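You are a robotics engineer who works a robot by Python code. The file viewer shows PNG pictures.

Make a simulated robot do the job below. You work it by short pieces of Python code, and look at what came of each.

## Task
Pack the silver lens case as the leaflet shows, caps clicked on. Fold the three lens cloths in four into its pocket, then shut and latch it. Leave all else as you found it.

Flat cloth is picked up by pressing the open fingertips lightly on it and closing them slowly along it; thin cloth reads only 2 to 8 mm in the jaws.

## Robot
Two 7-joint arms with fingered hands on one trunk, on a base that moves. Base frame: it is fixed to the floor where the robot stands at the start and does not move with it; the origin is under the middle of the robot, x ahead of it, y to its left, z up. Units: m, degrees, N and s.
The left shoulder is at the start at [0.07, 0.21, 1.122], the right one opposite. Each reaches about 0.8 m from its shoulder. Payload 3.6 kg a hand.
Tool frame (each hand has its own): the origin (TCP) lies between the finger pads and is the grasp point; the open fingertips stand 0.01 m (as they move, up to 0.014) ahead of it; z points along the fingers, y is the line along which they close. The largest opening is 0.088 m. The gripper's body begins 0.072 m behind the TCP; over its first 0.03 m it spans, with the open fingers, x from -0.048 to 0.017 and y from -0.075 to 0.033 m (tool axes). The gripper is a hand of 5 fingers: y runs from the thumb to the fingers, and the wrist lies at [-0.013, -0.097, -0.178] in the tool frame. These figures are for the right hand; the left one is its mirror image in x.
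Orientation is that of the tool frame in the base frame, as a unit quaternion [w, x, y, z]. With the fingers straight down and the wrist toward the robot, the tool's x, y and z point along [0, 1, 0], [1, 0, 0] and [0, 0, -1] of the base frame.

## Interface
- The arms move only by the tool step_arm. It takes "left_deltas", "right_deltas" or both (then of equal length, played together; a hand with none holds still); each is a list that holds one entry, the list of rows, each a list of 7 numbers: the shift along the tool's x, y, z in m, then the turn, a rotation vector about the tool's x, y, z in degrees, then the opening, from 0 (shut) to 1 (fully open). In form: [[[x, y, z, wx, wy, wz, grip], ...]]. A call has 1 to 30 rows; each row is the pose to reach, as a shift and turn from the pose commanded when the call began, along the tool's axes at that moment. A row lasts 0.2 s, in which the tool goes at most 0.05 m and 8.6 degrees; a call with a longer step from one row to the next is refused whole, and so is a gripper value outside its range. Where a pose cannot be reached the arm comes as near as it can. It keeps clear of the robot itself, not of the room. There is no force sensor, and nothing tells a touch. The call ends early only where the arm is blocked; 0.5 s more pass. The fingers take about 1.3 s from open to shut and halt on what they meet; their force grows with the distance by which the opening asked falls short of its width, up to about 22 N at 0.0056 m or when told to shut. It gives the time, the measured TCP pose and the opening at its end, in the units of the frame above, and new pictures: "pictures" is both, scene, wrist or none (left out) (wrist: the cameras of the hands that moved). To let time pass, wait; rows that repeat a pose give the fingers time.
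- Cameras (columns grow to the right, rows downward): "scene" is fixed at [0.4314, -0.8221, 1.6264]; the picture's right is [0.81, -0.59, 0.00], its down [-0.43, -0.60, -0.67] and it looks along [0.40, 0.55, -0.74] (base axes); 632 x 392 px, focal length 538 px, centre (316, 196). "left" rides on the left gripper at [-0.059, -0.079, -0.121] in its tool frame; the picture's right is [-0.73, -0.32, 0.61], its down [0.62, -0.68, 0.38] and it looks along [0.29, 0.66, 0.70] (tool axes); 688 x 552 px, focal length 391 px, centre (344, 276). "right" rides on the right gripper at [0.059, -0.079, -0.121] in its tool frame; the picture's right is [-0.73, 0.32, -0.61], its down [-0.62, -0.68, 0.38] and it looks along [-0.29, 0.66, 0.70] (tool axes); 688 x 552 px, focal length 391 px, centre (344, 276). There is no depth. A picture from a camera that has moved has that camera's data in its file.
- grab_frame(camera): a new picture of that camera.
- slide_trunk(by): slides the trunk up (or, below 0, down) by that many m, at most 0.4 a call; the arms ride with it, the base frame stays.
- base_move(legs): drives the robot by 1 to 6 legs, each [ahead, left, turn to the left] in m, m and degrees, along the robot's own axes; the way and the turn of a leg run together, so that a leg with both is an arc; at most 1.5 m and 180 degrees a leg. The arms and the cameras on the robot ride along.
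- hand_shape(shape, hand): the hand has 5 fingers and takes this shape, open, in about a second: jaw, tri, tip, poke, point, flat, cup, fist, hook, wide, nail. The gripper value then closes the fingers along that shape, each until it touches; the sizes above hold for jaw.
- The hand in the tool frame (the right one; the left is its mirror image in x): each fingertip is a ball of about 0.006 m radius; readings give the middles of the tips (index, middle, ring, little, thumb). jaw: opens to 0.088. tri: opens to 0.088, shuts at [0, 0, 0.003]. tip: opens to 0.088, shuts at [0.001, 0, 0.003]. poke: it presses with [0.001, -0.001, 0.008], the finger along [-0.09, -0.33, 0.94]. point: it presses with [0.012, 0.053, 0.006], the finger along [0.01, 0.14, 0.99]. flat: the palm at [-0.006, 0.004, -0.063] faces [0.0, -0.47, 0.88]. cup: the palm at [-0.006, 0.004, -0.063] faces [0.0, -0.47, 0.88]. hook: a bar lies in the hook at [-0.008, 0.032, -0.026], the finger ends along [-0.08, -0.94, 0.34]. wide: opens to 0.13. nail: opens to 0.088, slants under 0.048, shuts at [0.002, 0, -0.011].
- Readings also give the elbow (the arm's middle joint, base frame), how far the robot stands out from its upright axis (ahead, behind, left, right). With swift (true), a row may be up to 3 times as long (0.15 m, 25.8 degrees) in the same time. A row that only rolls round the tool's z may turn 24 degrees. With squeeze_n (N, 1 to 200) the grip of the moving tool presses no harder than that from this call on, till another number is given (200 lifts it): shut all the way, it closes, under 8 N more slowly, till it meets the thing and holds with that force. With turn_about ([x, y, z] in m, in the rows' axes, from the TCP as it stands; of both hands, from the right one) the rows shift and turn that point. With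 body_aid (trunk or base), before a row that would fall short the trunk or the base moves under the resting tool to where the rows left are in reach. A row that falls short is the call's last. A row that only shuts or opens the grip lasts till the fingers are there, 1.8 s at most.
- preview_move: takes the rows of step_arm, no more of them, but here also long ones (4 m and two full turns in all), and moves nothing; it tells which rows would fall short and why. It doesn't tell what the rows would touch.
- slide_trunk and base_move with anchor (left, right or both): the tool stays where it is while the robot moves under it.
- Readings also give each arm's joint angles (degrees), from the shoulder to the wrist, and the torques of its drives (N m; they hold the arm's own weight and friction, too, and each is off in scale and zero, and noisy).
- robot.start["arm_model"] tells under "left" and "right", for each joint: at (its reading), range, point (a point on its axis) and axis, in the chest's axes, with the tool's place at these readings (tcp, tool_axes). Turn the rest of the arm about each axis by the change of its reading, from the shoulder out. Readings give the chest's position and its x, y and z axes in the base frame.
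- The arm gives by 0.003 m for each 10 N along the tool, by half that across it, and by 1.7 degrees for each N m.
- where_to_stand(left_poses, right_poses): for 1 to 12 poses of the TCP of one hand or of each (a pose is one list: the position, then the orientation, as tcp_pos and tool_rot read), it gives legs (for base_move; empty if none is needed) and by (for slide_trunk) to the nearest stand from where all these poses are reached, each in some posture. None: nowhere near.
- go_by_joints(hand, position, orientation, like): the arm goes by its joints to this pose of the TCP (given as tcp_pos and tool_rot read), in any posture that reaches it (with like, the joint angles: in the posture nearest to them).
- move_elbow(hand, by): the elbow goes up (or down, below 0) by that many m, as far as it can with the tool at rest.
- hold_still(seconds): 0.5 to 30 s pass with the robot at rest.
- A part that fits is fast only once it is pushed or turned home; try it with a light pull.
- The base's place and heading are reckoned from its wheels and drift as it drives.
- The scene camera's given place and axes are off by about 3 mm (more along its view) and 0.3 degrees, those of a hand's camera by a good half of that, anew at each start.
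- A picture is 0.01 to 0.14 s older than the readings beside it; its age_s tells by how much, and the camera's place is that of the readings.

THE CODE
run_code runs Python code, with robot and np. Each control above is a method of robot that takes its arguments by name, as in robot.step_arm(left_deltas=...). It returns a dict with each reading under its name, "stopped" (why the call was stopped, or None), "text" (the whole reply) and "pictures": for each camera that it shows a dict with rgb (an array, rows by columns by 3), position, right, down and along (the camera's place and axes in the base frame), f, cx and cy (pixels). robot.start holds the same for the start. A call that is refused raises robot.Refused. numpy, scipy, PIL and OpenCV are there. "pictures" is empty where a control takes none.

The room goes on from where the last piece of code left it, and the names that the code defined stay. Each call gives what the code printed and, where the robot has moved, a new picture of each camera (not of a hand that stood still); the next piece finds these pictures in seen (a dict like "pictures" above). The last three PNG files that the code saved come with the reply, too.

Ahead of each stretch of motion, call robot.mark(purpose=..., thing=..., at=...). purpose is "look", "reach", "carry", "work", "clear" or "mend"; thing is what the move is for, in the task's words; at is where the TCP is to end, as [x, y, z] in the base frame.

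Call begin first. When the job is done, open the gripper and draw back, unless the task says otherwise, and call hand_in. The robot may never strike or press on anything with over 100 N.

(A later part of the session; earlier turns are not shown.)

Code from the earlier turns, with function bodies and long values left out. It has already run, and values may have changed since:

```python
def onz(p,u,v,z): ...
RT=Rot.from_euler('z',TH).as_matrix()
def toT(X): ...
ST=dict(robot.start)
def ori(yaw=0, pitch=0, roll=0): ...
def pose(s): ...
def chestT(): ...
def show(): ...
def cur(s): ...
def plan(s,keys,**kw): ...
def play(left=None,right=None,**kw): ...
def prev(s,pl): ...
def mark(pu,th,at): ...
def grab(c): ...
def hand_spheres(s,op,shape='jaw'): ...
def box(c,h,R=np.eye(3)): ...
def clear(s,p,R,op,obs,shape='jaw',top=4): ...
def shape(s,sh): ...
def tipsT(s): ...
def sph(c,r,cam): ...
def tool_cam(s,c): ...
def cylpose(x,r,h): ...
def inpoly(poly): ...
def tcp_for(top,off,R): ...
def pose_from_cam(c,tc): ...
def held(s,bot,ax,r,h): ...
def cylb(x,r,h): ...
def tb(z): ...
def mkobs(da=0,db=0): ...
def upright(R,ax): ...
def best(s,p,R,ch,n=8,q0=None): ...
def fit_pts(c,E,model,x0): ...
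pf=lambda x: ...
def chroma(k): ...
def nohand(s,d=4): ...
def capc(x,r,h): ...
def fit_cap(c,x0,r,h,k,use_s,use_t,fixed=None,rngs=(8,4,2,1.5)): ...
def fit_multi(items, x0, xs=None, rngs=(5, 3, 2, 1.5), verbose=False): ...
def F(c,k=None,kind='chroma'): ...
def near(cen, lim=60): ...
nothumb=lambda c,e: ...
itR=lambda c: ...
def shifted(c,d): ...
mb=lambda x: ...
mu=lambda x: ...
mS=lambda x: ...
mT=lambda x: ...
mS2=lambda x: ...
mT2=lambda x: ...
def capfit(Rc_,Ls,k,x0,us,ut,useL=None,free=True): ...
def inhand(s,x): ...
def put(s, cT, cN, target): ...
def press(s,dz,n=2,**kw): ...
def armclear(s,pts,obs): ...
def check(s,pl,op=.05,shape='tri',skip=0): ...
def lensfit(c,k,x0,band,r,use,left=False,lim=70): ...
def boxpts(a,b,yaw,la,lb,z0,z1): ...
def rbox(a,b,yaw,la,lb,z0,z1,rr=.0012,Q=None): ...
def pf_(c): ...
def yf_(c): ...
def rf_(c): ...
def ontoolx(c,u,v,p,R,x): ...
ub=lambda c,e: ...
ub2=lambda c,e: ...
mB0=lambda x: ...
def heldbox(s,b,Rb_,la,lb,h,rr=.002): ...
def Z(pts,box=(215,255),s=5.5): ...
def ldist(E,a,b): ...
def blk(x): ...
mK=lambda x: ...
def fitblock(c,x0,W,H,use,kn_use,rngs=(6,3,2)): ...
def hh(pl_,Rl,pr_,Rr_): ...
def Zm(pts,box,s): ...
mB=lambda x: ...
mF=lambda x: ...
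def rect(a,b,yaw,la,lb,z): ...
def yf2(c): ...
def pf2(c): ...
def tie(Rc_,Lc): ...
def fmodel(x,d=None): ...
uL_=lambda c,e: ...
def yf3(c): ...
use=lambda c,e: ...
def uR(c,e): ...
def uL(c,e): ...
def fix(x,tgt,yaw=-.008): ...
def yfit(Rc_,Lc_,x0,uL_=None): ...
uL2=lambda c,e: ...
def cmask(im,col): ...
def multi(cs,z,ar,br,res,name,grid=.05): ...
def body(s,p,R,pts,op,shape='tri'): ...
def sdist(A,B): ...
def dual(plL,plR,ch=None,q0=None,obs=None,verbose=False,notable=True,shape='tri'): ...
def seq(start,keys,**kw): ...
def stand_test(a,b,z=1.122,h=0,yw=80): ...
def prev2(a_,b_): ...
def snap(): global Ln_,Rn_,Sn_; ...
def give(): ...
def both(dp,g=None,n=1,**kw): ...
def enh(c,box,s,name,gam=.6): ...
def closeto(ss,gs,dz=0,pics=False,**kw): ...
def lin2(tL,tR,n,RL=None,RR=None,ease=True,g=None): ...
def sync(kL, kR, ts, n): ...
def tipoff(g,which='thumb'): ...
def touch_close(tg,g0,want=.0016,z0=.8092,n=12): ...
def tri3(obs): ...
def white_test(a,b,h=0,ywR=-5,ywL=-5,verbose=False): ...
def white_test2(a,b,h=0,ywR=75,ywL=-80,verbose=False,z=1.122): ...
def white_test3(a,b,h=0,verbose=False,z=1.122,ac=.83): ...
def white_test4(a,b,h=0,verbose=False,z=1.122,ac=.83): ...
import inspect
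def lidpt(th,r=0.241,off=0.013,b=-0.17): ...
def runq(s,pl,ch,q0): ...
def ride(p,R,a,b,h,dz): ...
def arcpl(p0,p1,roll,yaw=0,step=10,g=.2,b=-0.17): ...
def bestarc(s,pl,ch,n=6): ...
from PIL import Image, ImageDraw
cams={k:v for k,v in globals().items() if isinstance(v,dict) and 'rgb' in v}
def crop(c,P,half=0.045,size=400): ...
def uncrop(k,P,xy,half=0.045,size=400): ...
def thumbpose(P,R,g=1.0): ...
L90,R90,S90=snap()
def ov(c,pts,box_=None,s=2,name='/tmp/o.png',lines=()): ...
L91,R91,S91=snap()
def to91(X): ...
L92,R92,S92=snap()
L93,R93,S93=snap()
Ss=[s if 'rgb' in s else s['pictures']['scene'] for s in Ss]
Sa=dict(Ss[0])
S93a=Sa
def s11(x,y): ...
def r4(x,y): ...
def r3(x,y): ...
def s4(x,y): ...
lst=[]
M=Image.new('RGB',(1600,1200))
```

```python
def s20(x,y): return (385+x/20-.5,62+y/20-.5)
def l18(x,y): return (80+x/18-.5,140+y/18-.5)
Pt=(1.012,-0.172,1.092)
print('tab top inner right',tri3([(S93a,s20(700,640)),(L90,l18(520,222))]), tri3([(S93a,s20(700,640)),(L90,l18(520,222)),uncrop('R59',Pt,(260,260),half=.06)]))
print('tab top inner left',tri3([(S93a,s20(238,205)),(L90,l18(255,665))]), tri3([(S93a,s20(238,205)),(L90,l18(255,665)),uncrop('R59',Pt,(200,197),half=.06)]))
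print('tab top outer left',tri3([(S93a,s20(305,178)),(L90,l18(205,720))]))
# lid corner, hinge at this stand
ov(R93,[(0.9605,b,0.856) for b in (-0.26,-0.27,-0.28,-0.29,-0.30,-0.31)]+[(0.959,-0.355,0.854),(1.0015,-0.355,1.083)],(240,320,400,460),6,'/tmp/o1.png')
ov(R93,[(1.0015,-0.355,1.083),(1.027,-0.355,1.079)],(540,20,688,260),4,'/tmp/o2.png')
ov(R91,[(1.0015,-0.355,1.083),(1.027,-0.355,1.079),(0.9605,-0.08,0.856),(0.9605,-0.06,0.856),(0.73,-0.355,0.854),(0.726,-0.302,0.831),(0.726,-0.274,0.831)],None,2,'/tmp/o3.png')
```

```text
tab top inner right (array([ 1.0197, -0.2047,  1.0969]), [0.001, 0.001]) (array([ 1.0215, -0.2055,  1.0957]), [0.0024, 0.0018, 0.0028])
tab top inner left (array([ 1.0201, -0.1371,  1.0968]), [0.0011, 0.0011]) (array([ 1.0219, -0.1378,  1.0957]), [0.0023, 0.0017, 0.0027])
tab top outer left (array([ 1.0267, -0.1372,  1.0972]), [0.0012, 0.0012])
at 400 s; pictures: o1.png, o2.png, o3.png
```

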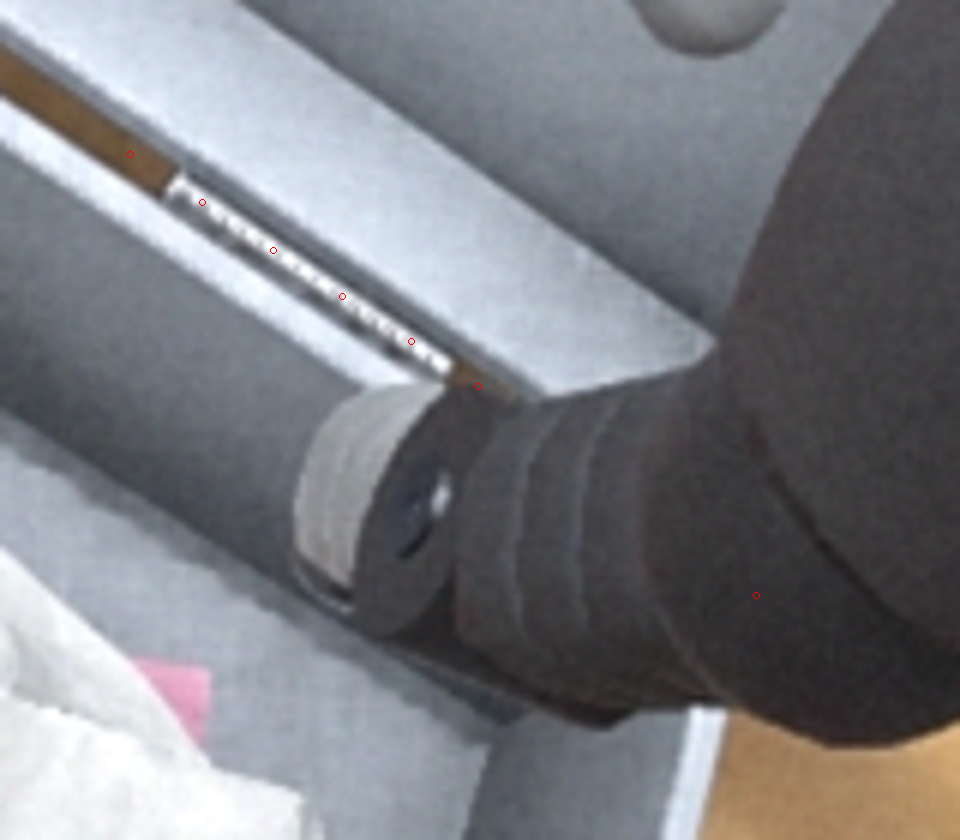

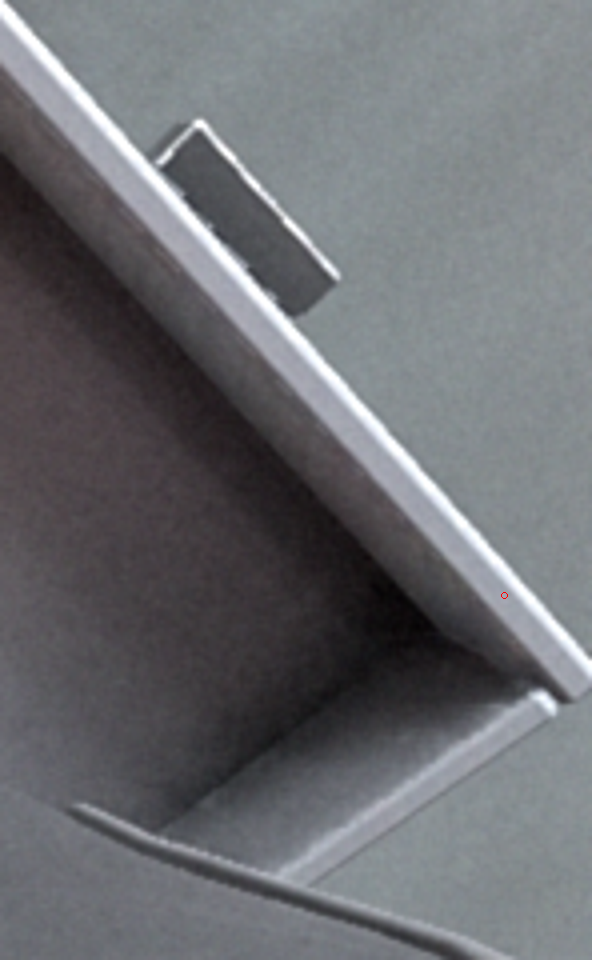

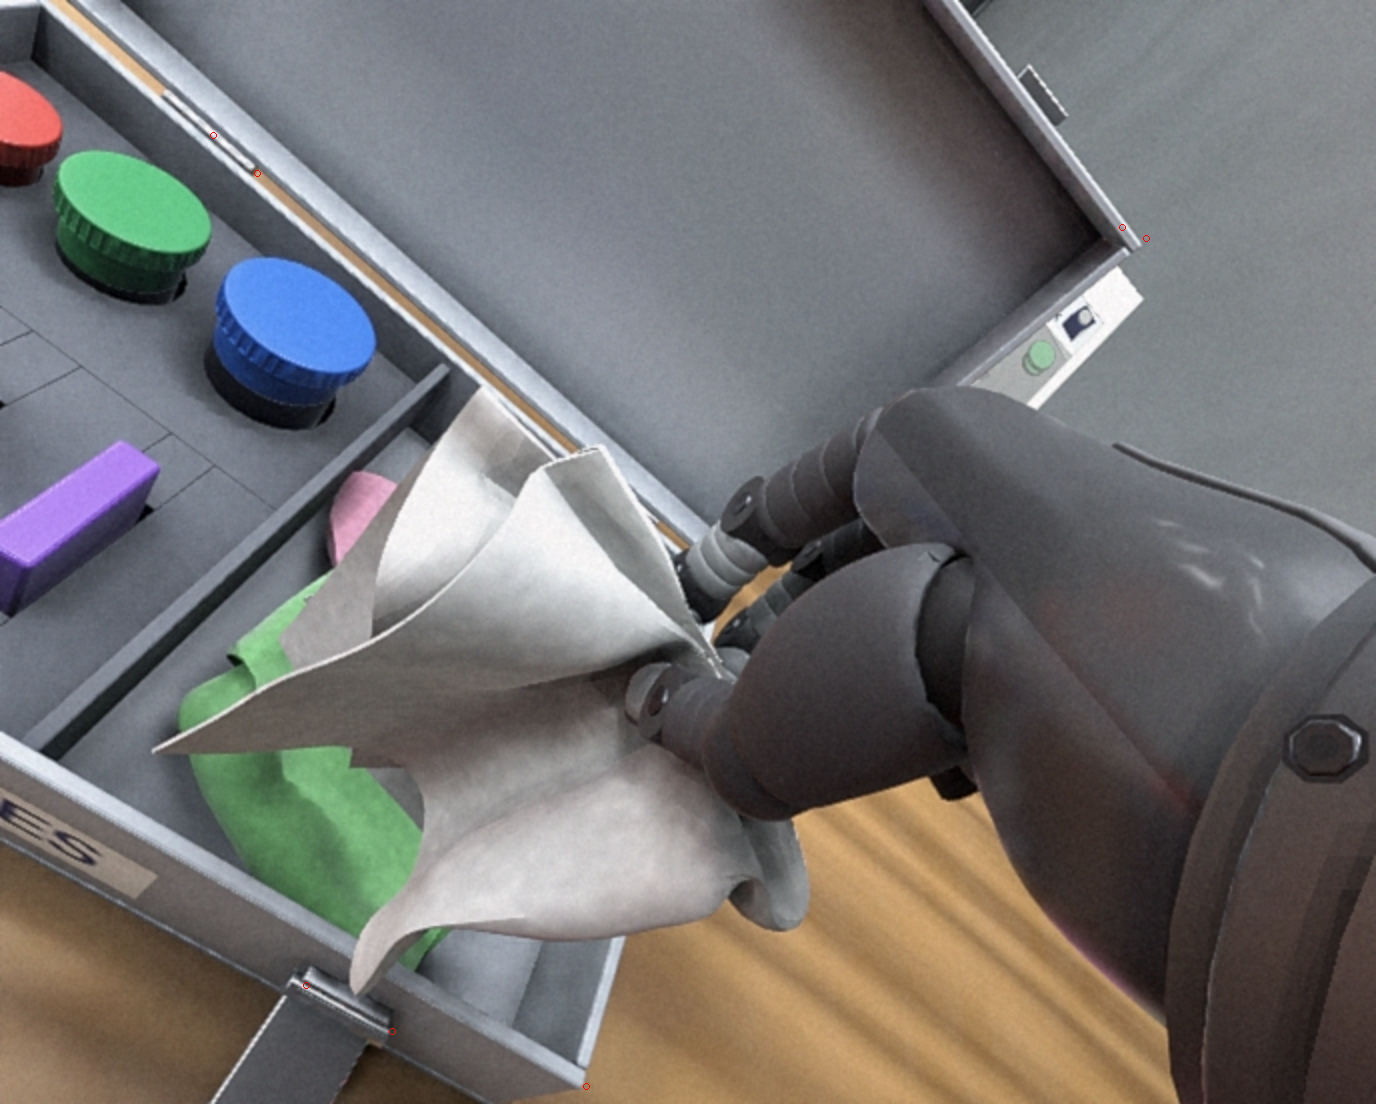

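```python
print('lid corner',tri3([(R91,(571,122)),(R93,(688.5,190))]),tri3([(R91,(571,122)),(R93,(688.5,190)),(L90,(50+296/3,80+88/3))]))
print('catch',tri3([(R91,(515,33)),(R93,(540+200/4,20+122/4))]),tri3([(R91,(533.5,57.5)),(R93,(540+338/4,20+277/4))]))
print('hinge end',tri3([(R93,(240+175/6,320+185/6)),(S93a,s4(852,512))]))
print('front right corner',onz(R91,294,539,0.854),'latch pin',onz(R91,145.5,493,0.831),onz(R91,192,520,0.831))
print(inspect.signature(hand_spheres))
HS=hand_spheres('right',0.016,'tri')
for k,v in HS.items(): print(k,np.array(v).round(3).tolist() if len(v)<30 else (len(v),np.array(v).min(0).round(3),np.array(v).max(0).round(3)))
```

```text
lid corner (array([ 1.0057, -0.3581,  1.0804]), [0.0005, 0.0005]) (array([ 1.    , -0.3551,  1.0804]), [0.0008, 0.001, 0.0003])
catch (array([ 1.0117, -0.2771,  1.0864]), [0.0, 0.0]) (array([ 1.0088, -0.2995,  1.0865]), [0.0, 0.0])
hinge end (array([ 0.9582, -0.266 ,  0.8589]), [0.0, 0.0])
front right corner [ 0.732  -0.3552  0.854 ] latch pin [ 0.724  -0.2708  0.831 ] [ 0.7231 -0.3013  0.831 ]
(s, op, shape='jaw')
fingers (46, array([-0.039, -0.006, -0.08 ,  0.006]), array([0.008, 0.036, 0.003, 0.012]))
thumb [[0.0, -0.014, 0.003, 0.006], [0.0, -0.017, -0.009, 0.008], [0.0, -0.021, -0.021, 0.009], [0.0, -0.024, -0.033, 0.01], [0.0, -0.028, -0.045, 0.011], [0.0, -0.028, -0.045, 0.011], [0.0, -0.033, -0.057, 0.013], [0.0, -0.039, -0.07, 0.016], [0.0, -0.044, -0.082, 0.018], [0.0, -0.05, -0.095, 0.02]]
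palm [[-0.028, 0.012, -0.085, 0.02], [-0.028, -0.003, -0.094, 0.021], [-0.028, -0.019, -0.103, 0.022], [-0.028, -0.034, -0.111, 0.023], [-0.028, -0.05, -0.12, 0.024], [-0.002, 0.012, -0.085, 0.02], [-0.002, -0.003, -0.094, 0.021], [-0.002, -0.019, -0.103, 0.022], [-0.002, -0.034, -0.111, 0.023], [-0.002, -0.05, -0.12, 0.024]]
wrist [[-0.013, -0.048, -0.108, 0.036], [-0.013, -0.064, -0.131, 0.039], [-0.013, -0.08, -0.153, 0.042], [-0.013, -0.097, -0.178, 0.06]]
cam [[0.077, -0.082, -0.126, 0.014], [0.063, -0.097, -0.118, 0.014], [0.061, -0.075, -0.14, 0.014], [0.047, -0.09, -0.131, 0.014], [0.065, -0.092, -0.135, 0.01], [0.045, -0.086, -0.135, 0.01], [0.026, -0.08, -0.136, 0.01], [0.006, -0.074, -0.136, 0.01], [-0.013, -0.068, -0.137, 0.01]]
at 400 s; pictures: none, as the robot has not moved
```

```python
HG=np.array([0.9605,0.8555])
def lidobs(th):
    t=np.radians(th);u=np.array([-np.cos(t),0,np.sin(t)]);n=np.array([np.sin(t),0,np.cos(t)]);H=np.array([HG[0],0,HG[1]]);Rm=np.c_[u,[0,1,0],n]
    def bx(r0,r1,b0,b1,o0,o1): return box(H+u*(r0+r1)/2+n*(o0+o1)/2+[0,(b0+b1)/2,0],[(r1-r0)/2,(b1-b0)/2,(o1-o0)/2],Rm)
    return {'plate':bx(0,.2305,-.355,.015,.024,.027),'front':bx(.2265,.2305,-.355,.015,0,.027),'tab':bx(.2305,.248,-.205,-.137,.0166,.0237),'sideR':bx(0,.2305,-.355,-.351,0,.027),'sideL':bx(0,.2305,.011,.015,0,.027)}
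BT=-0.172
def lidpose(th,roll=20,pend=60):
    pit=np.interp(th,[0,25,50,72,84,100],[pend,pend*.75,pend*.5,14,9,12])
    g=np.interp(th,[82,88],[0.205,0.45])
    R=ori(0,pit,roll);hg=0.006+0.044*g
    pf=lidpt(th,0.242,0.0300,BT)-R@np.array([0,hg,0.003])
    pt=lidpt(th,0.2405,np.interp(th,[0,70],[0.007,0.010]),BT)-R@np.array([0,-hg,0.003])
    w=np.interp(th,[68,82],[0,1]);return (w*pf+(1-w)*pt,R,g)
ths=[100,97,94,91,88,85,82,78,73,68,62,56,50,44,38,32,26,20,15,10,6,3,1,0]
for roll,pend in ((20,60),(28,60),(20,52)):
    arc=[lidpose(t,roll,pend) for t in ths]
    p0,R0,g0=arc[0]
    app=plan('right',[((0.925,-0.215,1.085),ori(0,12,roll*.7),.45),(p0+[-0.035,0,0.045],R0,.45),(p0+[0.006,0,0.035],R0,.45),(p0+[0.006,0,0],R0,.45)],v=0.03,w=6,blend=0.02)
    print(roll,pend,p0.round(3),len(app),runq('right',app+arc,chestT(),ST['right_joint angles']))
    print(prev('right',app[::2]+arc)[:600])
arc=[lidpose(t,20,60) for t in ths]
for t,(p,R,g) in zip(ths,arc): print(t,p.round(4),round(g,2),clear('right',p,R,g*.088,lidobs(t),'tri',3))
```

```text
20 60 [ 1.006 -0.173  1.086] 11 (0.0002, 1.0, 33, array([  51.3606,   43.3125, -116.0721,  106.3143,  -69.0079,  -80.    ,  137.8326]), array([ 0.5079, -0.4705,  1.06  ]))
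every row is in reach
right fingertips at the last pose, as now bent (base frame): [[0.705, -0.27, 0.897], [0.707, -0.284, 0.894], [0.653, -0.306, 0.89], [0.649, -0.317, 0.89], [0.682, -0.274, 0.855]]
28 60 [ 1.006 -0.173  1.086] 11 (0.0001, 13.8, 34, array([  42.1393,   47.9232, -103.2604,  103.9162,  -80.743 ,  -67.1949,  146.5651]), array([ 0.4747, -0.4879,  1.0481]))
every row is in reach
right fingertips at the last pose, as now bent (base frame): [[0.704, -0.271, 0.897], [0.708, -0.284, 0.894], [0.657, -0.312, 0.887], [0.654, -0.323, 0.886], [0.682, -0.274, 0.855]]
20 52 [ 1.006 -0.173  1.086] 11 (0.0002, 5.7, 34, array([  54.9387,   45.2598, -116.698 ,  111.2956,  -60.0486,  -75.3462,  136.1245]), array([ 0.5119, -0.4786,  1.0752]))
every row is in reach
right fingertips at the last pose, as now bent (base frame): [[0.709, -0.271, 0.894], [0.711, -0.285, 0.891], [0.657, -0.307, 0.894], [0.653, -0.318, 0.894], [0.681, -0.274, 0.856]]
100 [ 1.0062 -0.173   1.086 ] 0.45 [(-0.0008, 'fingers', 'tab'), (0.0031, 'fingers', 'front'), (0.0031, 'fingers', 'plate')]
97 [ 0.9939 -0.173   1.0897] 0.45 [(-0.0007, 'fingers', 'tab'), (0.003, 'fingers', 'front'), (0.003, 'fingers', 'plate')]
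94 [ 0.9814 -0.173   1.0927] 0.45 [(-0.0006, 'fingers', 'tab'), (0.0028, 'fingers', 'front'), (0.0028, 'fingers', 'plate')]
91 [ 0.9688 -0.173   1.0951] 0.45 [(-0.0005, 'fingers', 'tab'), (0.0027, 'fingers', 'front'), (0.0027, 'fingers', 'plate')]
88 [ 0.9561 -0.173   1.0968] 0.45 [(-0.0004, 'fingers', 'tab'), (0.0026, 'fingers', 'front'), (0.0026, 'fingers', 'plate')]
85 [ 0.9487 -0.173   1.0987] 0.33 [(-0.0003, 'fingers', 'tab'), (0.0025, 'fingers', 'front'), (0.0025, 'fingers', 'plate')]
82 [ 0.9412 -0.173   1.0995] 0.2 [(-0.0003, 'fingers', 'tab'), (0.0025, 'fingers', 'front'), (0.0025, 'fingers', 'plate')]
78 [ 0.9272 -0.173   1.0983] 0.2 [(0.0026, 'fingers', 'tab'), (0.0033, 'fingers', 'front'), (0.0033, 'fingers', 'plate')]
73 [ 0.9099 -0.173   1.0948] 0.2 [(0.0037, 'thumb', 'tab'), (0.0047, 'fingers', 'front'), (0.0047, 'fingers', 'plate')]
68 [ 0.8932 -0.173   1.0893] 0.2 [(0.0002, 'thumb', 'tab'), (0.0035, 'thumb', 'front'), (0.0068, 'fingers', 'front')]
62 [ 0.8691 -0.173   1.0805] 0.2 [(0.0004, 'thumb', 'tab'), (0.0035, 'thumb', 'front'), (0.0061, 'fingers', 'front')]
56 [ 0.8461 -0.173   1.0692] 0.2 [(0.0007, 'thumb', 'tab'), (0.0035, 'thumb', 'front'), (0.0055, 'fingers', 'front')]
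50 [ 0.8245 -0.173   1.0556] 0.2 [(0.001, 'thumb', 'tab'), (0.0035, 'thumb', 'front'), (0.0048, 'fingers', 'front')]
44 [ 0.8046 -0.173   1.0396] 0.2 [(0.0012, 'thumb', 'tab'), (0.0035, 'thumb', 'front'), (0.0041, 'fingers', 'front')]
38 [ 0.7866 -0.173   1.0217] 0.2 [(0.0015, 'thumb', 'tab'), (0.0034, 'fingers', 'front'), (0.0034, 'fingers', 'plate')]
32 [ 0.7705 -0.173   1.002 ] 0.2 [(0.0015, 'thumb', 'tab'), (0.0027, 'fingers', 'front'), (0.0027, 'fingers', 'plate')]
26 [ 0.7567 -0.173   0.9807] 0.2 [(0.0013, 'thumb', 'tab'), (0.0019, 'fingers', 'front'), (0.0019, 'fingers', 'plate')]
20 [ 0.7451 -0.173   0.9582] 0.2 [(0.001, 'thumb', 'tab'), (0.0011, 'fingers', 'front'), (0.0011, 'fingers', 'plate')]
15 [ 0.7374 -0.173   0.9386] 0.2 [(0.0003, 'fingers', 'plate'), (0.0004, 'fingers', 'front'), (0.0009, 'thumb', 'tab')]
10 [ 0.7315 -0.173   0.9184] 0.2 [(-0.0004, 'fingers', 'plate'), (-0.0001, 'fingers', 'front'), (0.0007, 'thumb', 'tab')]
6 [ 0.728  -0.173   0.9019] 0.2 [(-0.001, 'fingers', 'plate'), (-0.0004, 'fingers', 'front'), (0.0005, 'thumb', 'tab')]
3 [ 0.7262 -0.173   0.8895] 0.2 [(-0.0015, 'fingers', 'plate'), (-0.0006, 'fingers', 'front'), (0.0004, 'thumb', 'tab')]
1 [ 0.7254 -0.173   0.8811] 0.2 [(-0.0019, 'fingers', 'plate'), (-0.0007, 'fingers', 'front'), (0.0003, 'thumb', 'tab')]
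0 [ 0.7251 -0.173   0.8769] 0.2 [(-0.002, 'fingers', 'plate'), (-0.0007, 'fingers', 'front'), (0.0002, 'thumb', 'tab')]
at 400 s; pictures: scene
```

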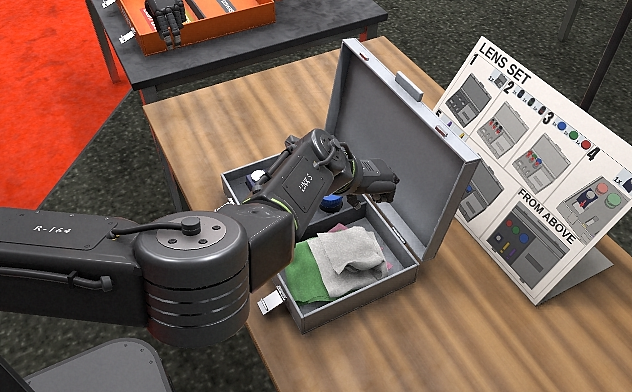

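```python
def lidpose(th,pend=58,dr=0,do=0):
    roll=np.interp(th,[0,40,80],[28,28,20])
    pit=np.interp(th,[0,25,50,72,84,100],[pend,pend*.75,pend*.5,14,9,12])
    g=np.interp(th,[20,21,82,88],[0.25,0.205,0.205,0.45])
    R=ori(0,pit,roll);hg=0.006+0.044*g
    pf=lidpt(th,0.242+dr,0.0300+do,BT)-R@np.array([0,hg,0.003])
    pt=lidpt(th,0.2405+dr,np.interp(th,[0,70],[0.007,0.010])+do,BT)-R@np.array([0,-hg,0.003])
    w=np.interp(th,[68,82],[0,1]);return (w*pf+(1-w)*pt,R,g)
p0,R0,g0=lidpose(100)
app=plan('right',[((0.925,-0.215,1.075),ori(0,12,14),.45),(p0+[-0.05,-0.005,0.04],R0,.45),(p0+[0.007,0,0.028],R0,.45)],v=0.03,w=6,blend=0.025)
print([clear('right',p,R,g*.088,lidobs(100),'tri',1)[0][0] for p,R,g in app])
if check('right',app,op=.04):
    mark('reach','lid of the lens case',p0)
    play(right=app)
show()
L94,R94,S94=snap()
TB=[lidpt(100,r,o,b) for r in (.2305,.248) for o in (.0166,.0237) for b in (-.205,-.137)]
ov(R94,TB,None,2,'/tmp/o1.png')
```

```text
[0.058, 0.0567, 0.0382, 0.0299, 0.0282, 0.0302, 0.0336, 0.0202, 0.0138, 0.0156]
every row is in reach | hand (0.0078, 'fingers', 'lidH') | arm (0.151, 'lidH') | margin 31.7 end q [  99.   22. -103.   54.   89.  -36.   42.] elbow [ 0.62 -0.37  1.26]
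left [0.7325 0.2683 1.0194] ypr [-83.6   8.1  -0.1] open 0.0432 tri q [78.6, 73.1, -81.8, 86.2, 130.8, -74.4, -78.4] elb [0.438 0.424 1.2  ]
right [ 1.0129 -0.1739  1.1153] ypr [ 0.  12.1 19.7] open 0.0389 tri q [99.4, 23.1, -102.3, 55.4, 86.7, -36.7, 44.0] elb [ 0.617 -0.375  1.261]
base [ 0.2526 -0.0764  0.15  ] chest z 1.219 t 402.7 stopped None
at 403 s; pictures: scene, right, o1.png
```

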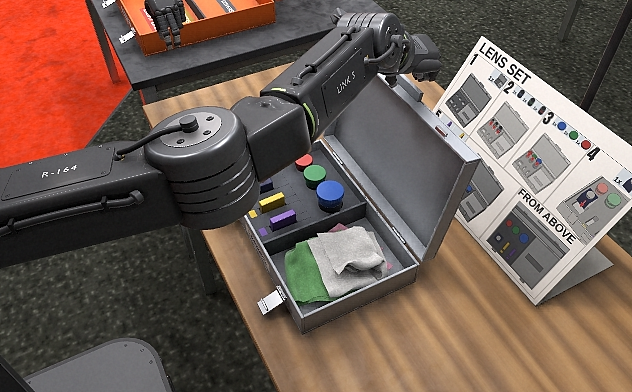

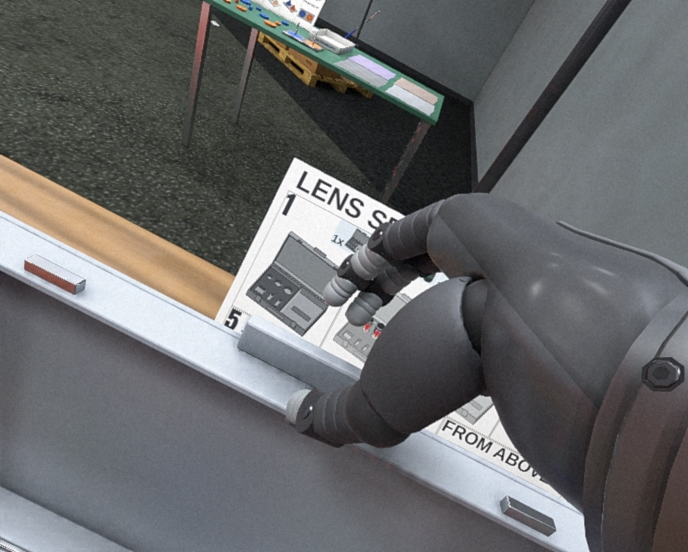

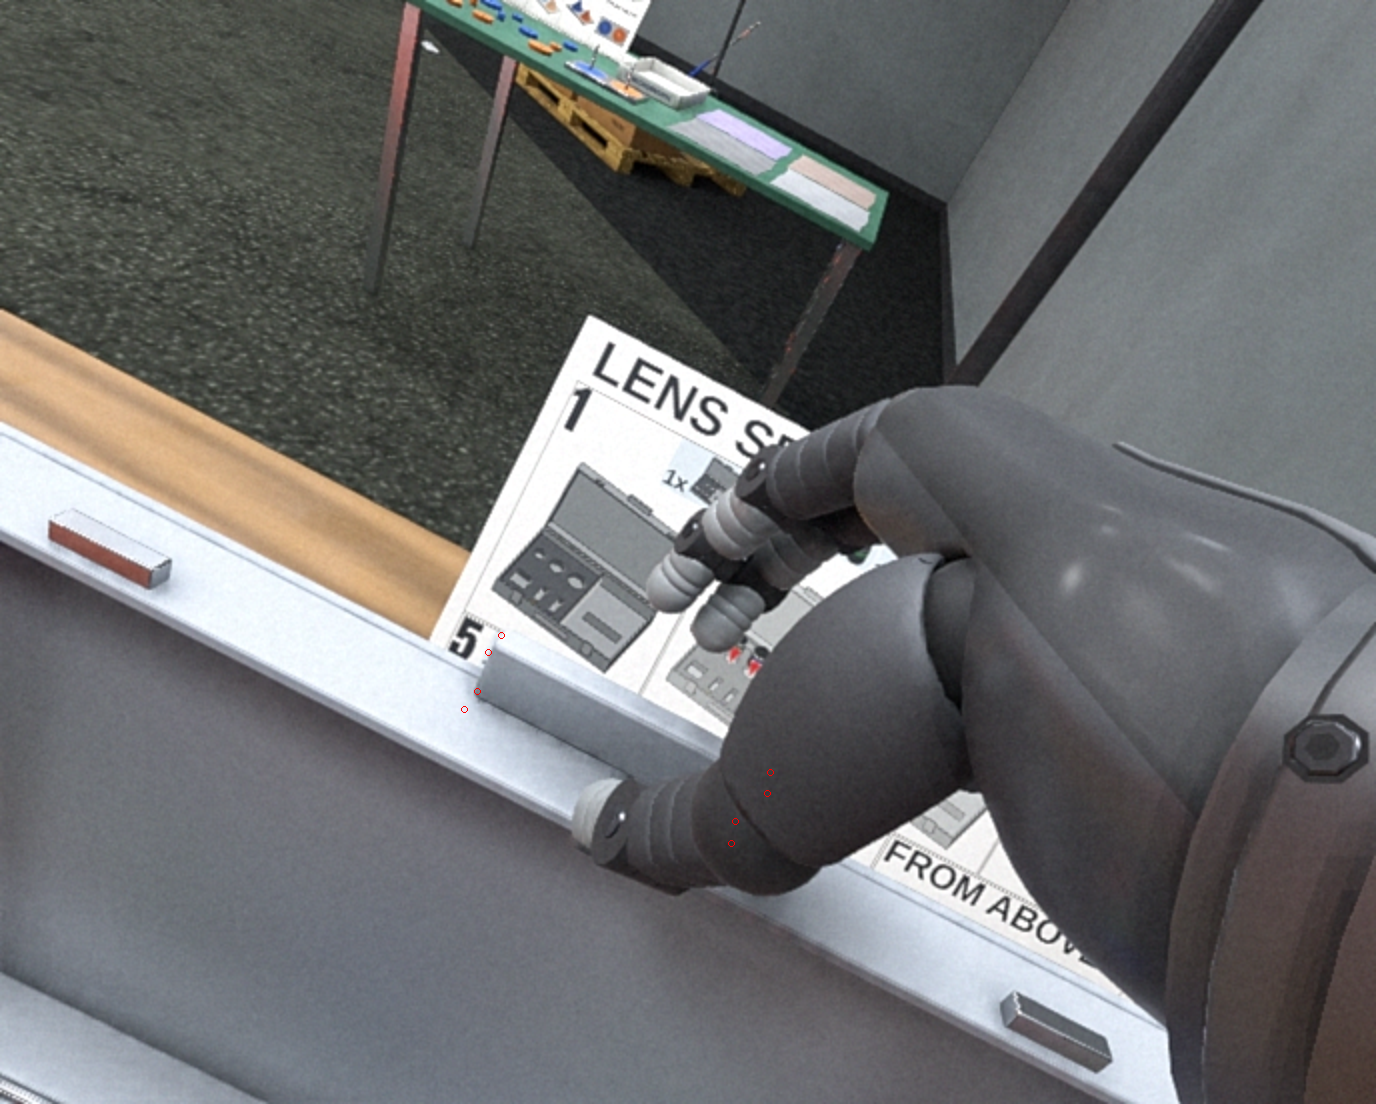

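```python
enh(R94,(485,480,570,550),12,'/tmp/o1.png',gam=1.0)
enh(R94,(215,300,380,410),8,'/tmp/o2.png',gam=2.0)
enh(R94,(10,240,100,305),12,'/tmp/o3.png',gam=1.3)
```

```text
at 403 s; pictures: o1.png, o2.png, o3.png
```

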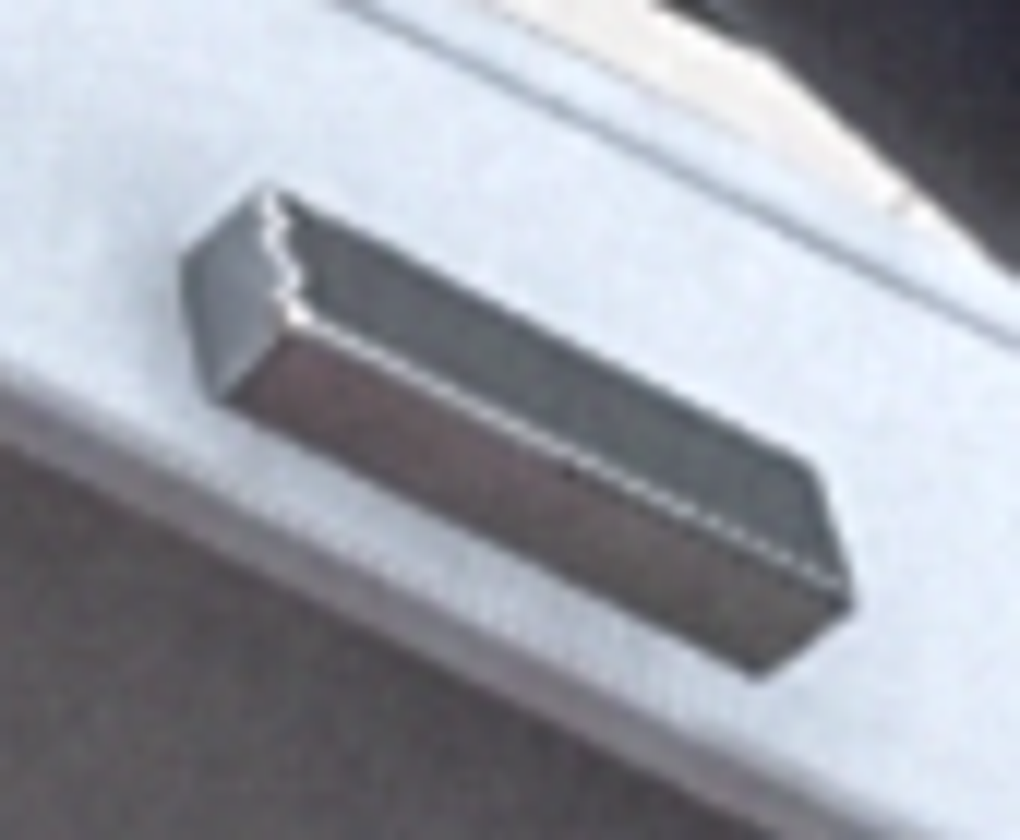

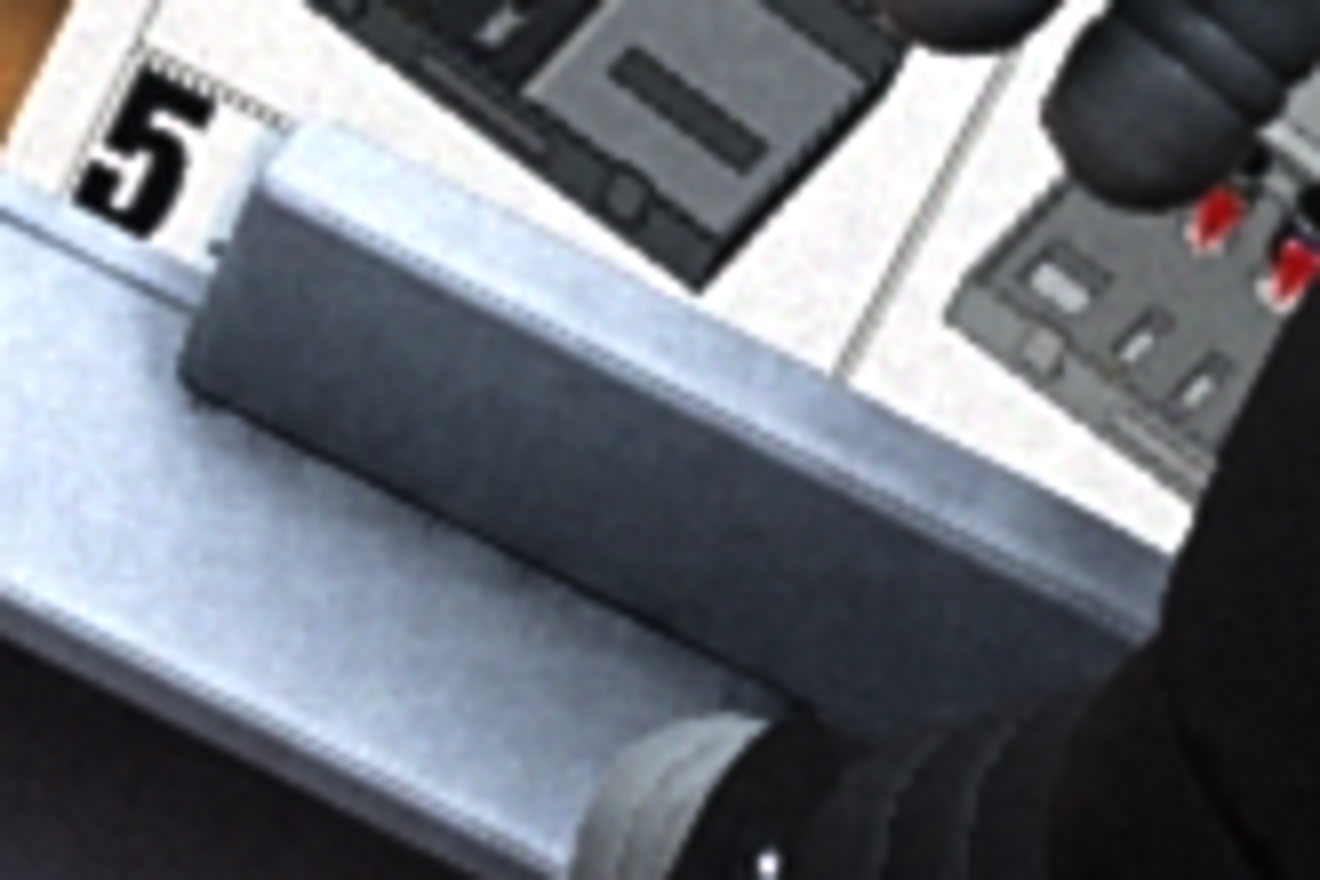

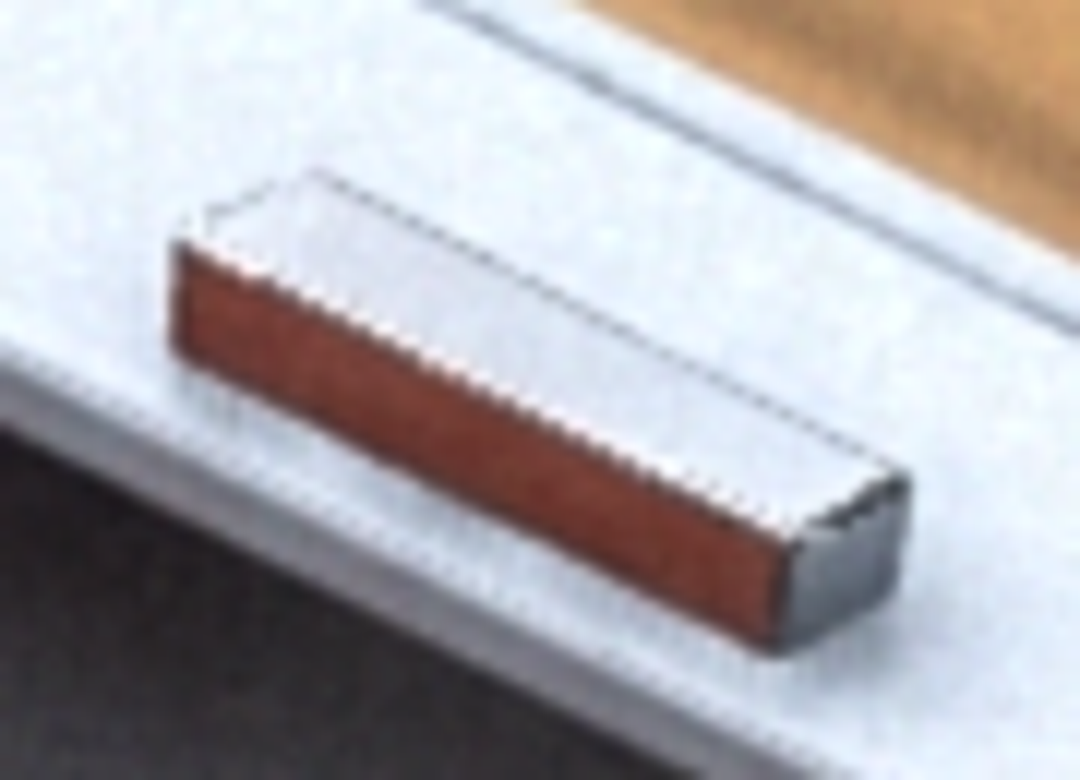

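```python
def c12(x,y): return (485+x/12-.5,480+y/12-.5)
def t8(x,y): return (215+x/8-.5,300+y/8-.5)
def tolid(X,th=100):
    t=np.radians(th);d=np.array([X[0],X[2]])-HG;return np.array([d@[-np.cos(t),np.sin(t)],d@[np.sin(t),np.cos(t)],X[1]]).round(4)
A,e=tri3([(R94,c12(290,318)),(R93,(540+200/4-.5,20+120/4-.5)),(R91,(514.5,32.5))]);print('catch top inner left',A,e,tolid(A))
B,e=tri3([(R94,c12(855,598)),(R93,(540+340/4-.5,20+277/4-.5)),(R91,(533,57))]);print('catch top inner right',B,e,tolid(B))
def ray(c,uv):
    o=toT(np.array(c['position']));d=RT.T@(np.array(c['along'])+np.array(c['right'])*(uv[0]-c['cx'])/c['f']+np.array(c['down'])*(uv[1]-c['cy'])/c['f']);return o,d
def onplane(c,uv,P,n):
    o,d=ray(c,uv);n=np.array(n,float);return o+d*((np.array(P)-o)@n)/(d@n)
print(onplane(R94,c12(290,318),A,[0,1,0]))
Cb=onplane(R94,c12(222,405),A,[0,1,0]);print('catch base',Cb,tolid(Cb))
uu=np.array([-np.cos(np.radians(100)),0,np.sin(np.radians(100))]);nn=np.array([np.sin(np.radians(100)),0,np.cos(np.radians(100))])
Tb=onplane(R94,t8(178,380),Cb,uu);print('tab base inner left',Tb,tolid(Tb))
Tt=onplane(R94,t8(258,178),Tb,nn);print('tab top inner left',Tt,tolid(Tt))
To=onplane(R94,t8(308,112),Tt,uu);print('tab top outer left',To,tolid(To))
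for nm,uv in (('rim edge',t8(200,695)),('outer edge',t8(50,192))):
    X=onplane(R94,uv,Cb,uu);print(nm,X,tolid(X))
print(tipsT('right').round(4), [tolid(x) for x in tipsT('right')])
```

```text
catch top inner left [ 1.0065 -0.2751  1.0861] [0.0007, 0.0002, 0.0006] [ 0.2351  0.0053 -0.2751]
catch top inner right [ 1.0064 -0.2981  1.0863] [0.0005, 0.0003, 0.0003] [ 0.2353  0.0051 -0.2981]
[ 1.2054 -0.2751  0.8723]
catch base [ 1.2006 -0.2751  0.863 ] [ 0.0491  0.2351 -0.2751]
tab base inner left [1.1872 0.0661 0.8654] [0.0491 0.2215 0.0661]
tab top inner left [1.1938 0.0678 0.9027] [0.087  0.2215 0.0678]
tab top outer left [1.2109 0.0704 0.8997] [0.087  0.2389 0.0704]
rim edge [1.1441 0.0336 0.8729] [0.0491 0.1778 0.0336]
outer edge [1.2041 0.1002 0.8624] [0.0491 0.2387 0.1002]
[[ 1.0373 -0.1667  1.1204]
 [ 1.039  -0.1792  1.1156]
 [ 0.9992 -0.2085  1.149 ]
 [ 0.9977 -0.2201  1.1518]
 [ 0.9884 -0.1729  1.108 ]] [array([ 0.2742,  0.0296, -0.1667]), array([ 0.2697,  0.0321, -0.1792]), array([ 0.2957, -0.0129, -0.2085]), array([ 0.2982, -0.0148, -0.2201]), array([ 0.2535, -0.0164, -0.1729])]
at 403 s; pictures: none, as the robot has not moved
```

```python
def ray(c,uv):
    p1=np.array(onz(c,uv[0],uv[1],0.5));p2=np.array(onz(c,uv[0],uv[1],0.0));return p1,p2-p1
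print(onplane(R94,c12(290,318),A,nn))
Cb=onplane(R94,c12(222,405),A,nn);print('catch base',Cb,tolid(Cb))
Cb2=onplane(R94,c12(762,683),B,nn);print('catch base',Cb2,tolid(Cb2))
Tb=onplane(R94,t8(178,380),Cb,uu);print('tab base inner left',Tb,tolid(Tb))
Tt=onplane(R94,t8(258,178),Tb,nn);print('tab top inner left',Tt,tolid(Tt))
To=onplane(R94,t8(308,112),Tt,uu);print('tab top outer left',To,tolid(To))
for nm,uv in (('rim edge',t8(200,695)),('outer edge',t8(50,192)),('left catch base',(10+775/12-.5,240+660/12-.5))):
    X=onplane(R94,uv,Cb,uu);print(nm,X,tolid(X))
```

```text
Traceback (most recent call last):
  File "code221", line 3, in <module>
    print(onplane(R94,c12(290,318),A,nn))
          ~~~~~~~^^^^^^^^^^^^^^^^^^^^^^^
  File "code220", line 10, in onplane
    o,d=ray(c,uv);n=np.array(n,float);return o+d*((np.array(P)-o)@n)/(d@n)
        ~~~^^^^^^
  File "code221", line 2, in ray
    p1=np.array(onz(c,uv[0],uv[1],0.5));p2=np.array(onz(c,uv[0],uv[1],0.0));return p1,p2-p1
                ~~~^^^^^^^^^^^^^^^^^^^
  File "code2", line 9, in onz
    o,d=ray(p,u,v); return o+d*(z-o[2])/d[2]
        ~~~^^^^^^^
TypeError: ray() takes 2 positional arguments but 3 were given
at 403 s; pictures: none, as the robot has not moved
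```

```python
print(R94['position'],pose('right')[0]+pose('right')[1]@[0.059,-0.079,-0.121])
def ray(p,u,v):
    d=np.array(p['along'])+np.array(p['right'])*(u-p['cx'])/p['f']+np.array(p['down'])*(v-p['cy'])/p['f']
    return np.array(p['position'],float),d/np.linalg.norm(d)
def onplane(c,uv,P,n):
    o,d=ray(c,*uv);n=np.array(n,float);return o+d*((np.array(P)-o)@n)/(d@n)
print(tri3([(R94,c12(290,318)),(R93,(540+200/4-.5,20+120/4-.5)),(R91,(514.5,32.5))]),onz(R91,294,539,0.854))
mine={'crop','ov','A','B','HS','TB','BT','ride','runq','cams','Pl','Pr','Pt','uu','nn','M','B0','HG','res','t0','s4','r3','r4','s11','s20','l18','c12','t8','uncrop','arcpl','bestarc','thumbpose','lidpt','CC','bb','arc','app','ths','lst','Ss','Sa','keys','pl','p0','R0','g0','X','e','k','c','u','v','f','n','r','p','a','b','s','d','z','im','L','R','S'}
import types
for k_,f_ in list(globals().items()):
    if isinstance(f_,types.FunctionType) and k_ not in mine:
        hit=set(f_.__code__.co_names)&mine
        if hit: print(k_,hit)
print(onplane(R94,c12(290,318),A,nn))
Cb=onplane(R94,c12(222,405),A,nn);print('catch base',Cb,tolid(Cb))
Cb2=onplane(R94,c12(762,683),B,nn);print('catch base',Cb2,tolid(Cb2))
Tb=onplane(R94,t8(178,380),Cb,uu);print('tab base inner left',Tb,tolid(Tb))
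Tt=onplane(R94,t8(258,178),Tb,nn);print('tab top inner left',Tt,tolid(Tt))
To=onplane(R94,t8(308,112),Tt,uu);print('tab top outer left',To,tolid(To))
for nm,uv in (('rim edge',t8(200,695)),('outer edge',t8(50,192)),('left catch base',(10+775/12-.5,240+660/12-.5))):
    X=onplane(R94,uv,Cb,uu);print(nm,X,tolid(X))
```

```text
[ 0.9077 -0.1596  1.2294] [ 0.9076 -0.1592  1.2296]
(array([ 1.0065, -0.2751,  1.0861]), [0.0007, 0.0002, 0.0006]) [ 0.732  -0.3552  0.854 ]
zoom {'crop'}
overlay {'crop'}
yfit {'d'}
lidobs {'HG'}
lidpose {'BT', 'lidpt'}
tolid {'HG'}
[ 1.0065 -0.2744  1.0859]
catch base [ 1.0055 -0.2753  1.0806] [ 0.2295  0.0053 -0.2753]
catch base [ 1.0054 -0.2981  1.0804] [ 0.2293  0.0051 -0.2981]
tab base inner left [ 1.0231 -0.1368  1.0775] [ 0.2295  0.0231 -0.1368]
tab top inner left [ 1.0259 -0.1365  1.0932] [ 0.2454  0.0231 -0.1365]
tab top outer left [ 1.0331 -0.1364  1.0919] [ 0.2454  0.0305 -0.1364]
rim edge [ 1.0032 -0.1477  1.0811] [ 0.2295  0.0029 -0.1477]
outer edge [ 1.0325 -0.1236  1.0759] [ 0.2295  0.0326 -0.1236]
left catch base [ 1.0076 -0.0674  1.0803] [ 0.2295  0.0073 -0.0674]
at 403 s; pictures: none, as the robot has not moved
```

```python
def lidpose(th,pend=58,xo=0):
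    dr=-0.0015;do=np.interp(th,[0,60,100],[0.003,0.005,0.0055])+xo
    roll=np.interp(th,[0,40,80],[28,28,20])
    pit=np.interp(th,[0,25,50,72,84,100],[pend,pend*.75,pend*.5,14,9,12])
    g=np.interp(th,[20,21,83,88],[0.27,0.205,0.205,0.5])
    R=ori(0,pit,roll);hg=0.006+0.044*g
    pf=lidpt(th,0.242+dr,0.0300+do,BT)-R@np.array([0,hg,0.003])
    pt=lidpt(th,0.2405+dr,np.interp(th,[0,70],[0.007,0.010])+do,BT)-R@np.array([0,-hg,0.003])
    w=np.interp(th,[68,82],[0,1]);return (w*pf+(1-w)*pt,R,g)
p0,R0,g0=lidpose(100,xo=0.004)
pl=[(p0+uu*0.022,R0,.5),(p0+uu*0.012,R0,.5),(p0+uu*0.004,R0,.5),(p0,R0,.5)]
print([clear('right',p-nn*.0045+uu*.001,R,g*.088,lidobs(100),'tri',2) for p,R,g in pl[-2:]])
E0={s:pose(s)[0]-cur(s)[0] for s in ('left','right')}
play(right=pl)
give()
print([tolid(x) for x in tipsT('right')[[0,1,4]]])
R95=grab('right')
enh(R95,(200,230,440,460),5,'/tmp/o1.png',gam=1.0)
```

```text
[[(0.0042, 'fingers', 'tab'), (0.0087, 'fingers', 'front')], [(0.0038, 'fingers', 'tab'), (0.0058, 'fingers', 'front')]]
left [0.7328 0.2683 1.0192] give [0. 0. 0.] open 0.0432 tips z [1.0203 1.0201 1.0128]
right [ 1.0118 -0.1743  1.0829] give [-0.0011 -0.0005 -0.0008] open 0.0432 tips z [1.088  1.0845 1.0737]
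[array([ 0.2424,  0.0359, -0.1663]), array([ 0.2393,  0.0387, -0.1782]), array([ 0.2192, -0.0133, -0.1739])]
at 405 s; pictures: scene, right, o1.png
```

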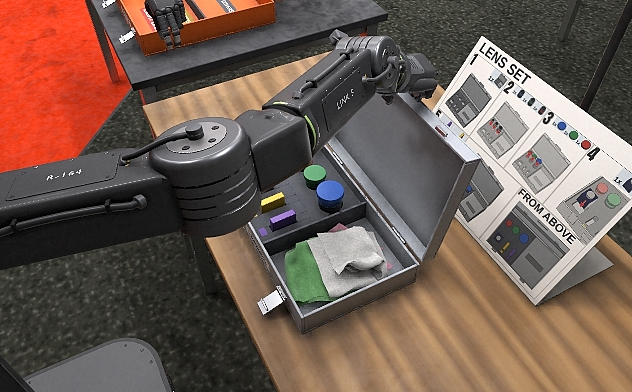

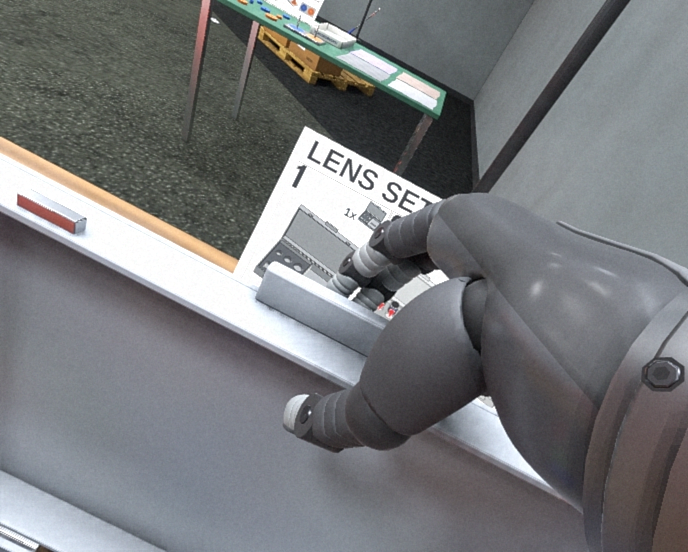

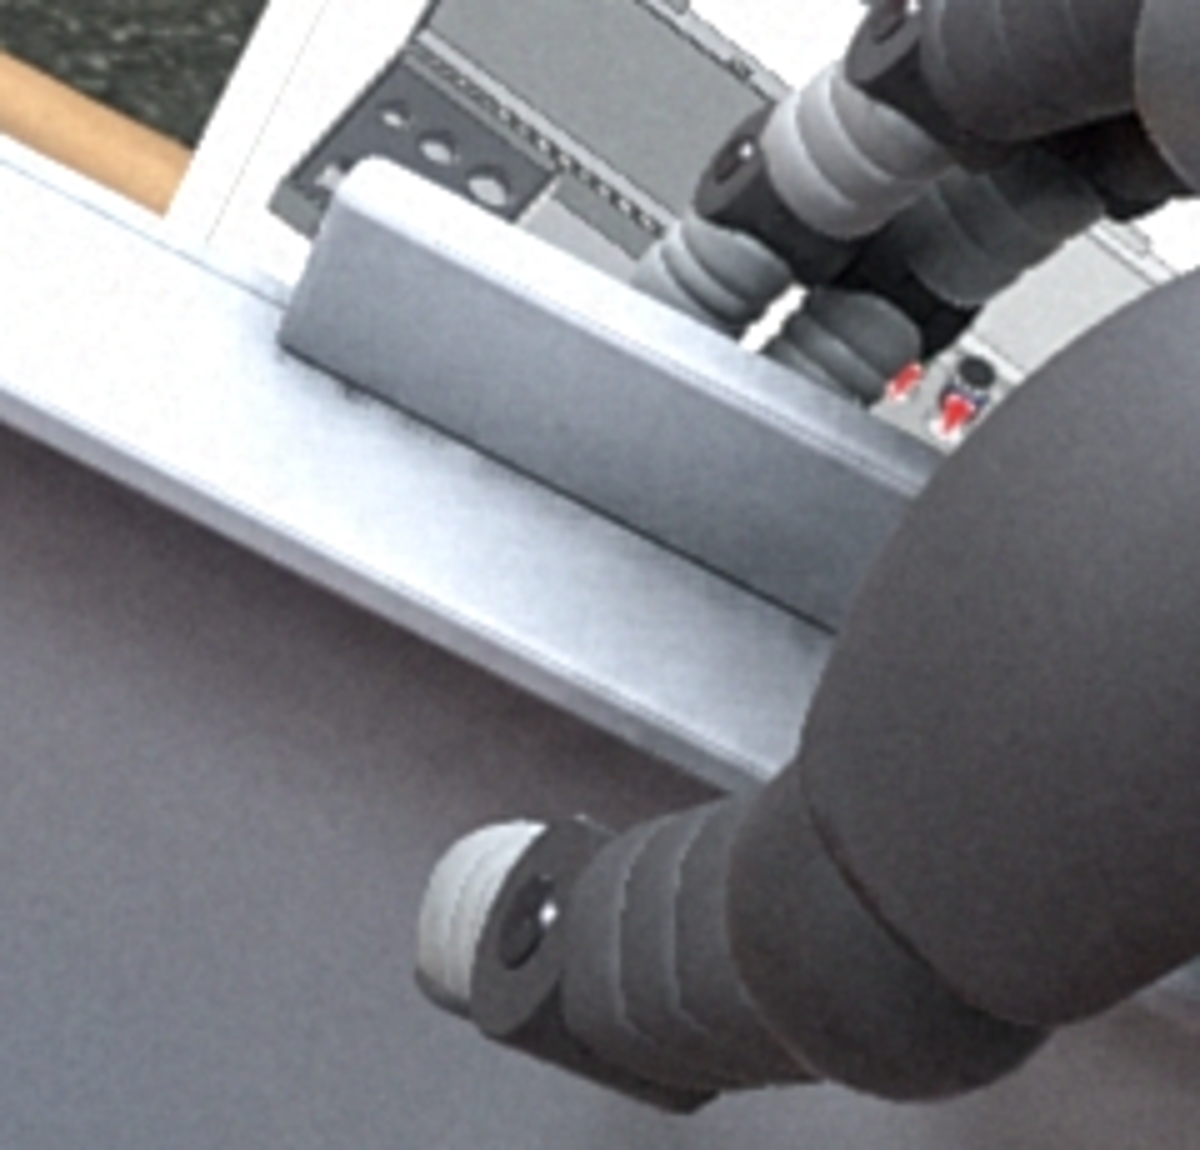

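```python
def lidpose(th,pend=58,xo=0):
    dr=-0.0015;do=np.interp(th,[0,60,100],[0.003,0.005,0.0055])+xo
    roll=np.interp(th,[0,40,80],[28,28,20])
    pit=np.interp(th,[0,25,50,72,84,92,100],[pend,pend*.75,pend*.5,14,7,8,12])
    g=np.interp(th,[20,21,84,89],[0.27,0.205,0.205,0.5])
    R=ori(0,pit,roll);hg=0.006+0.044*g
    pf=lidpt(th,0.242+dr,0.0300+do,BT)-R@np.array([0,hg,0.003])
    pt=lidpt(th,0.2405+dr,np.interp(th,[0,70],[0.007,0.010])+do,BT)-R@np.array([0,-hg,0.003])
    w=np.interp(th,[68,82],[0,1]);return (w*pf+(1-w)*pt,R,g)
pl=[lidpose(t) for t in (99.5,98,96,93.5,91,89,87.5,86,84.5,83,81,78,75,72)]
print(prev('right',pl)[:100])
mark('work','lid of the lens case',lidpose(0)[0])
play(right=pl)
give()
print([tolid(x,72) for x in tipsT('right')[[0,1,4]]])
R96=grab('right')
enh(R96,(200,230,440,460),5,'/tmp/o1.png',gam=1.0)
```

```text
every row is in reach
right fingertips at the last pose, as now bent (base frame): [[0.904, -0.3, 1.
left [0.7326 0.2681 1.0193] give [0. 0. 0.] open 0.0432 tips z [1.0204 1.0202 1.0129]
right [ 0.9112 -0.1743  1.0941] give [-0.0004 -0.0004 -0.0011] open 0.0162 tips z [1.0965 1.0915 1.0883]
[array([ 0.24  ,  0.0411, -0.1667]), array([ 0.2349,  0.0408, -0.1794]), array([ 0.2413,  0.011 , -0.1727])]
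at 409 s; pictures: scene, right, o1.png
```

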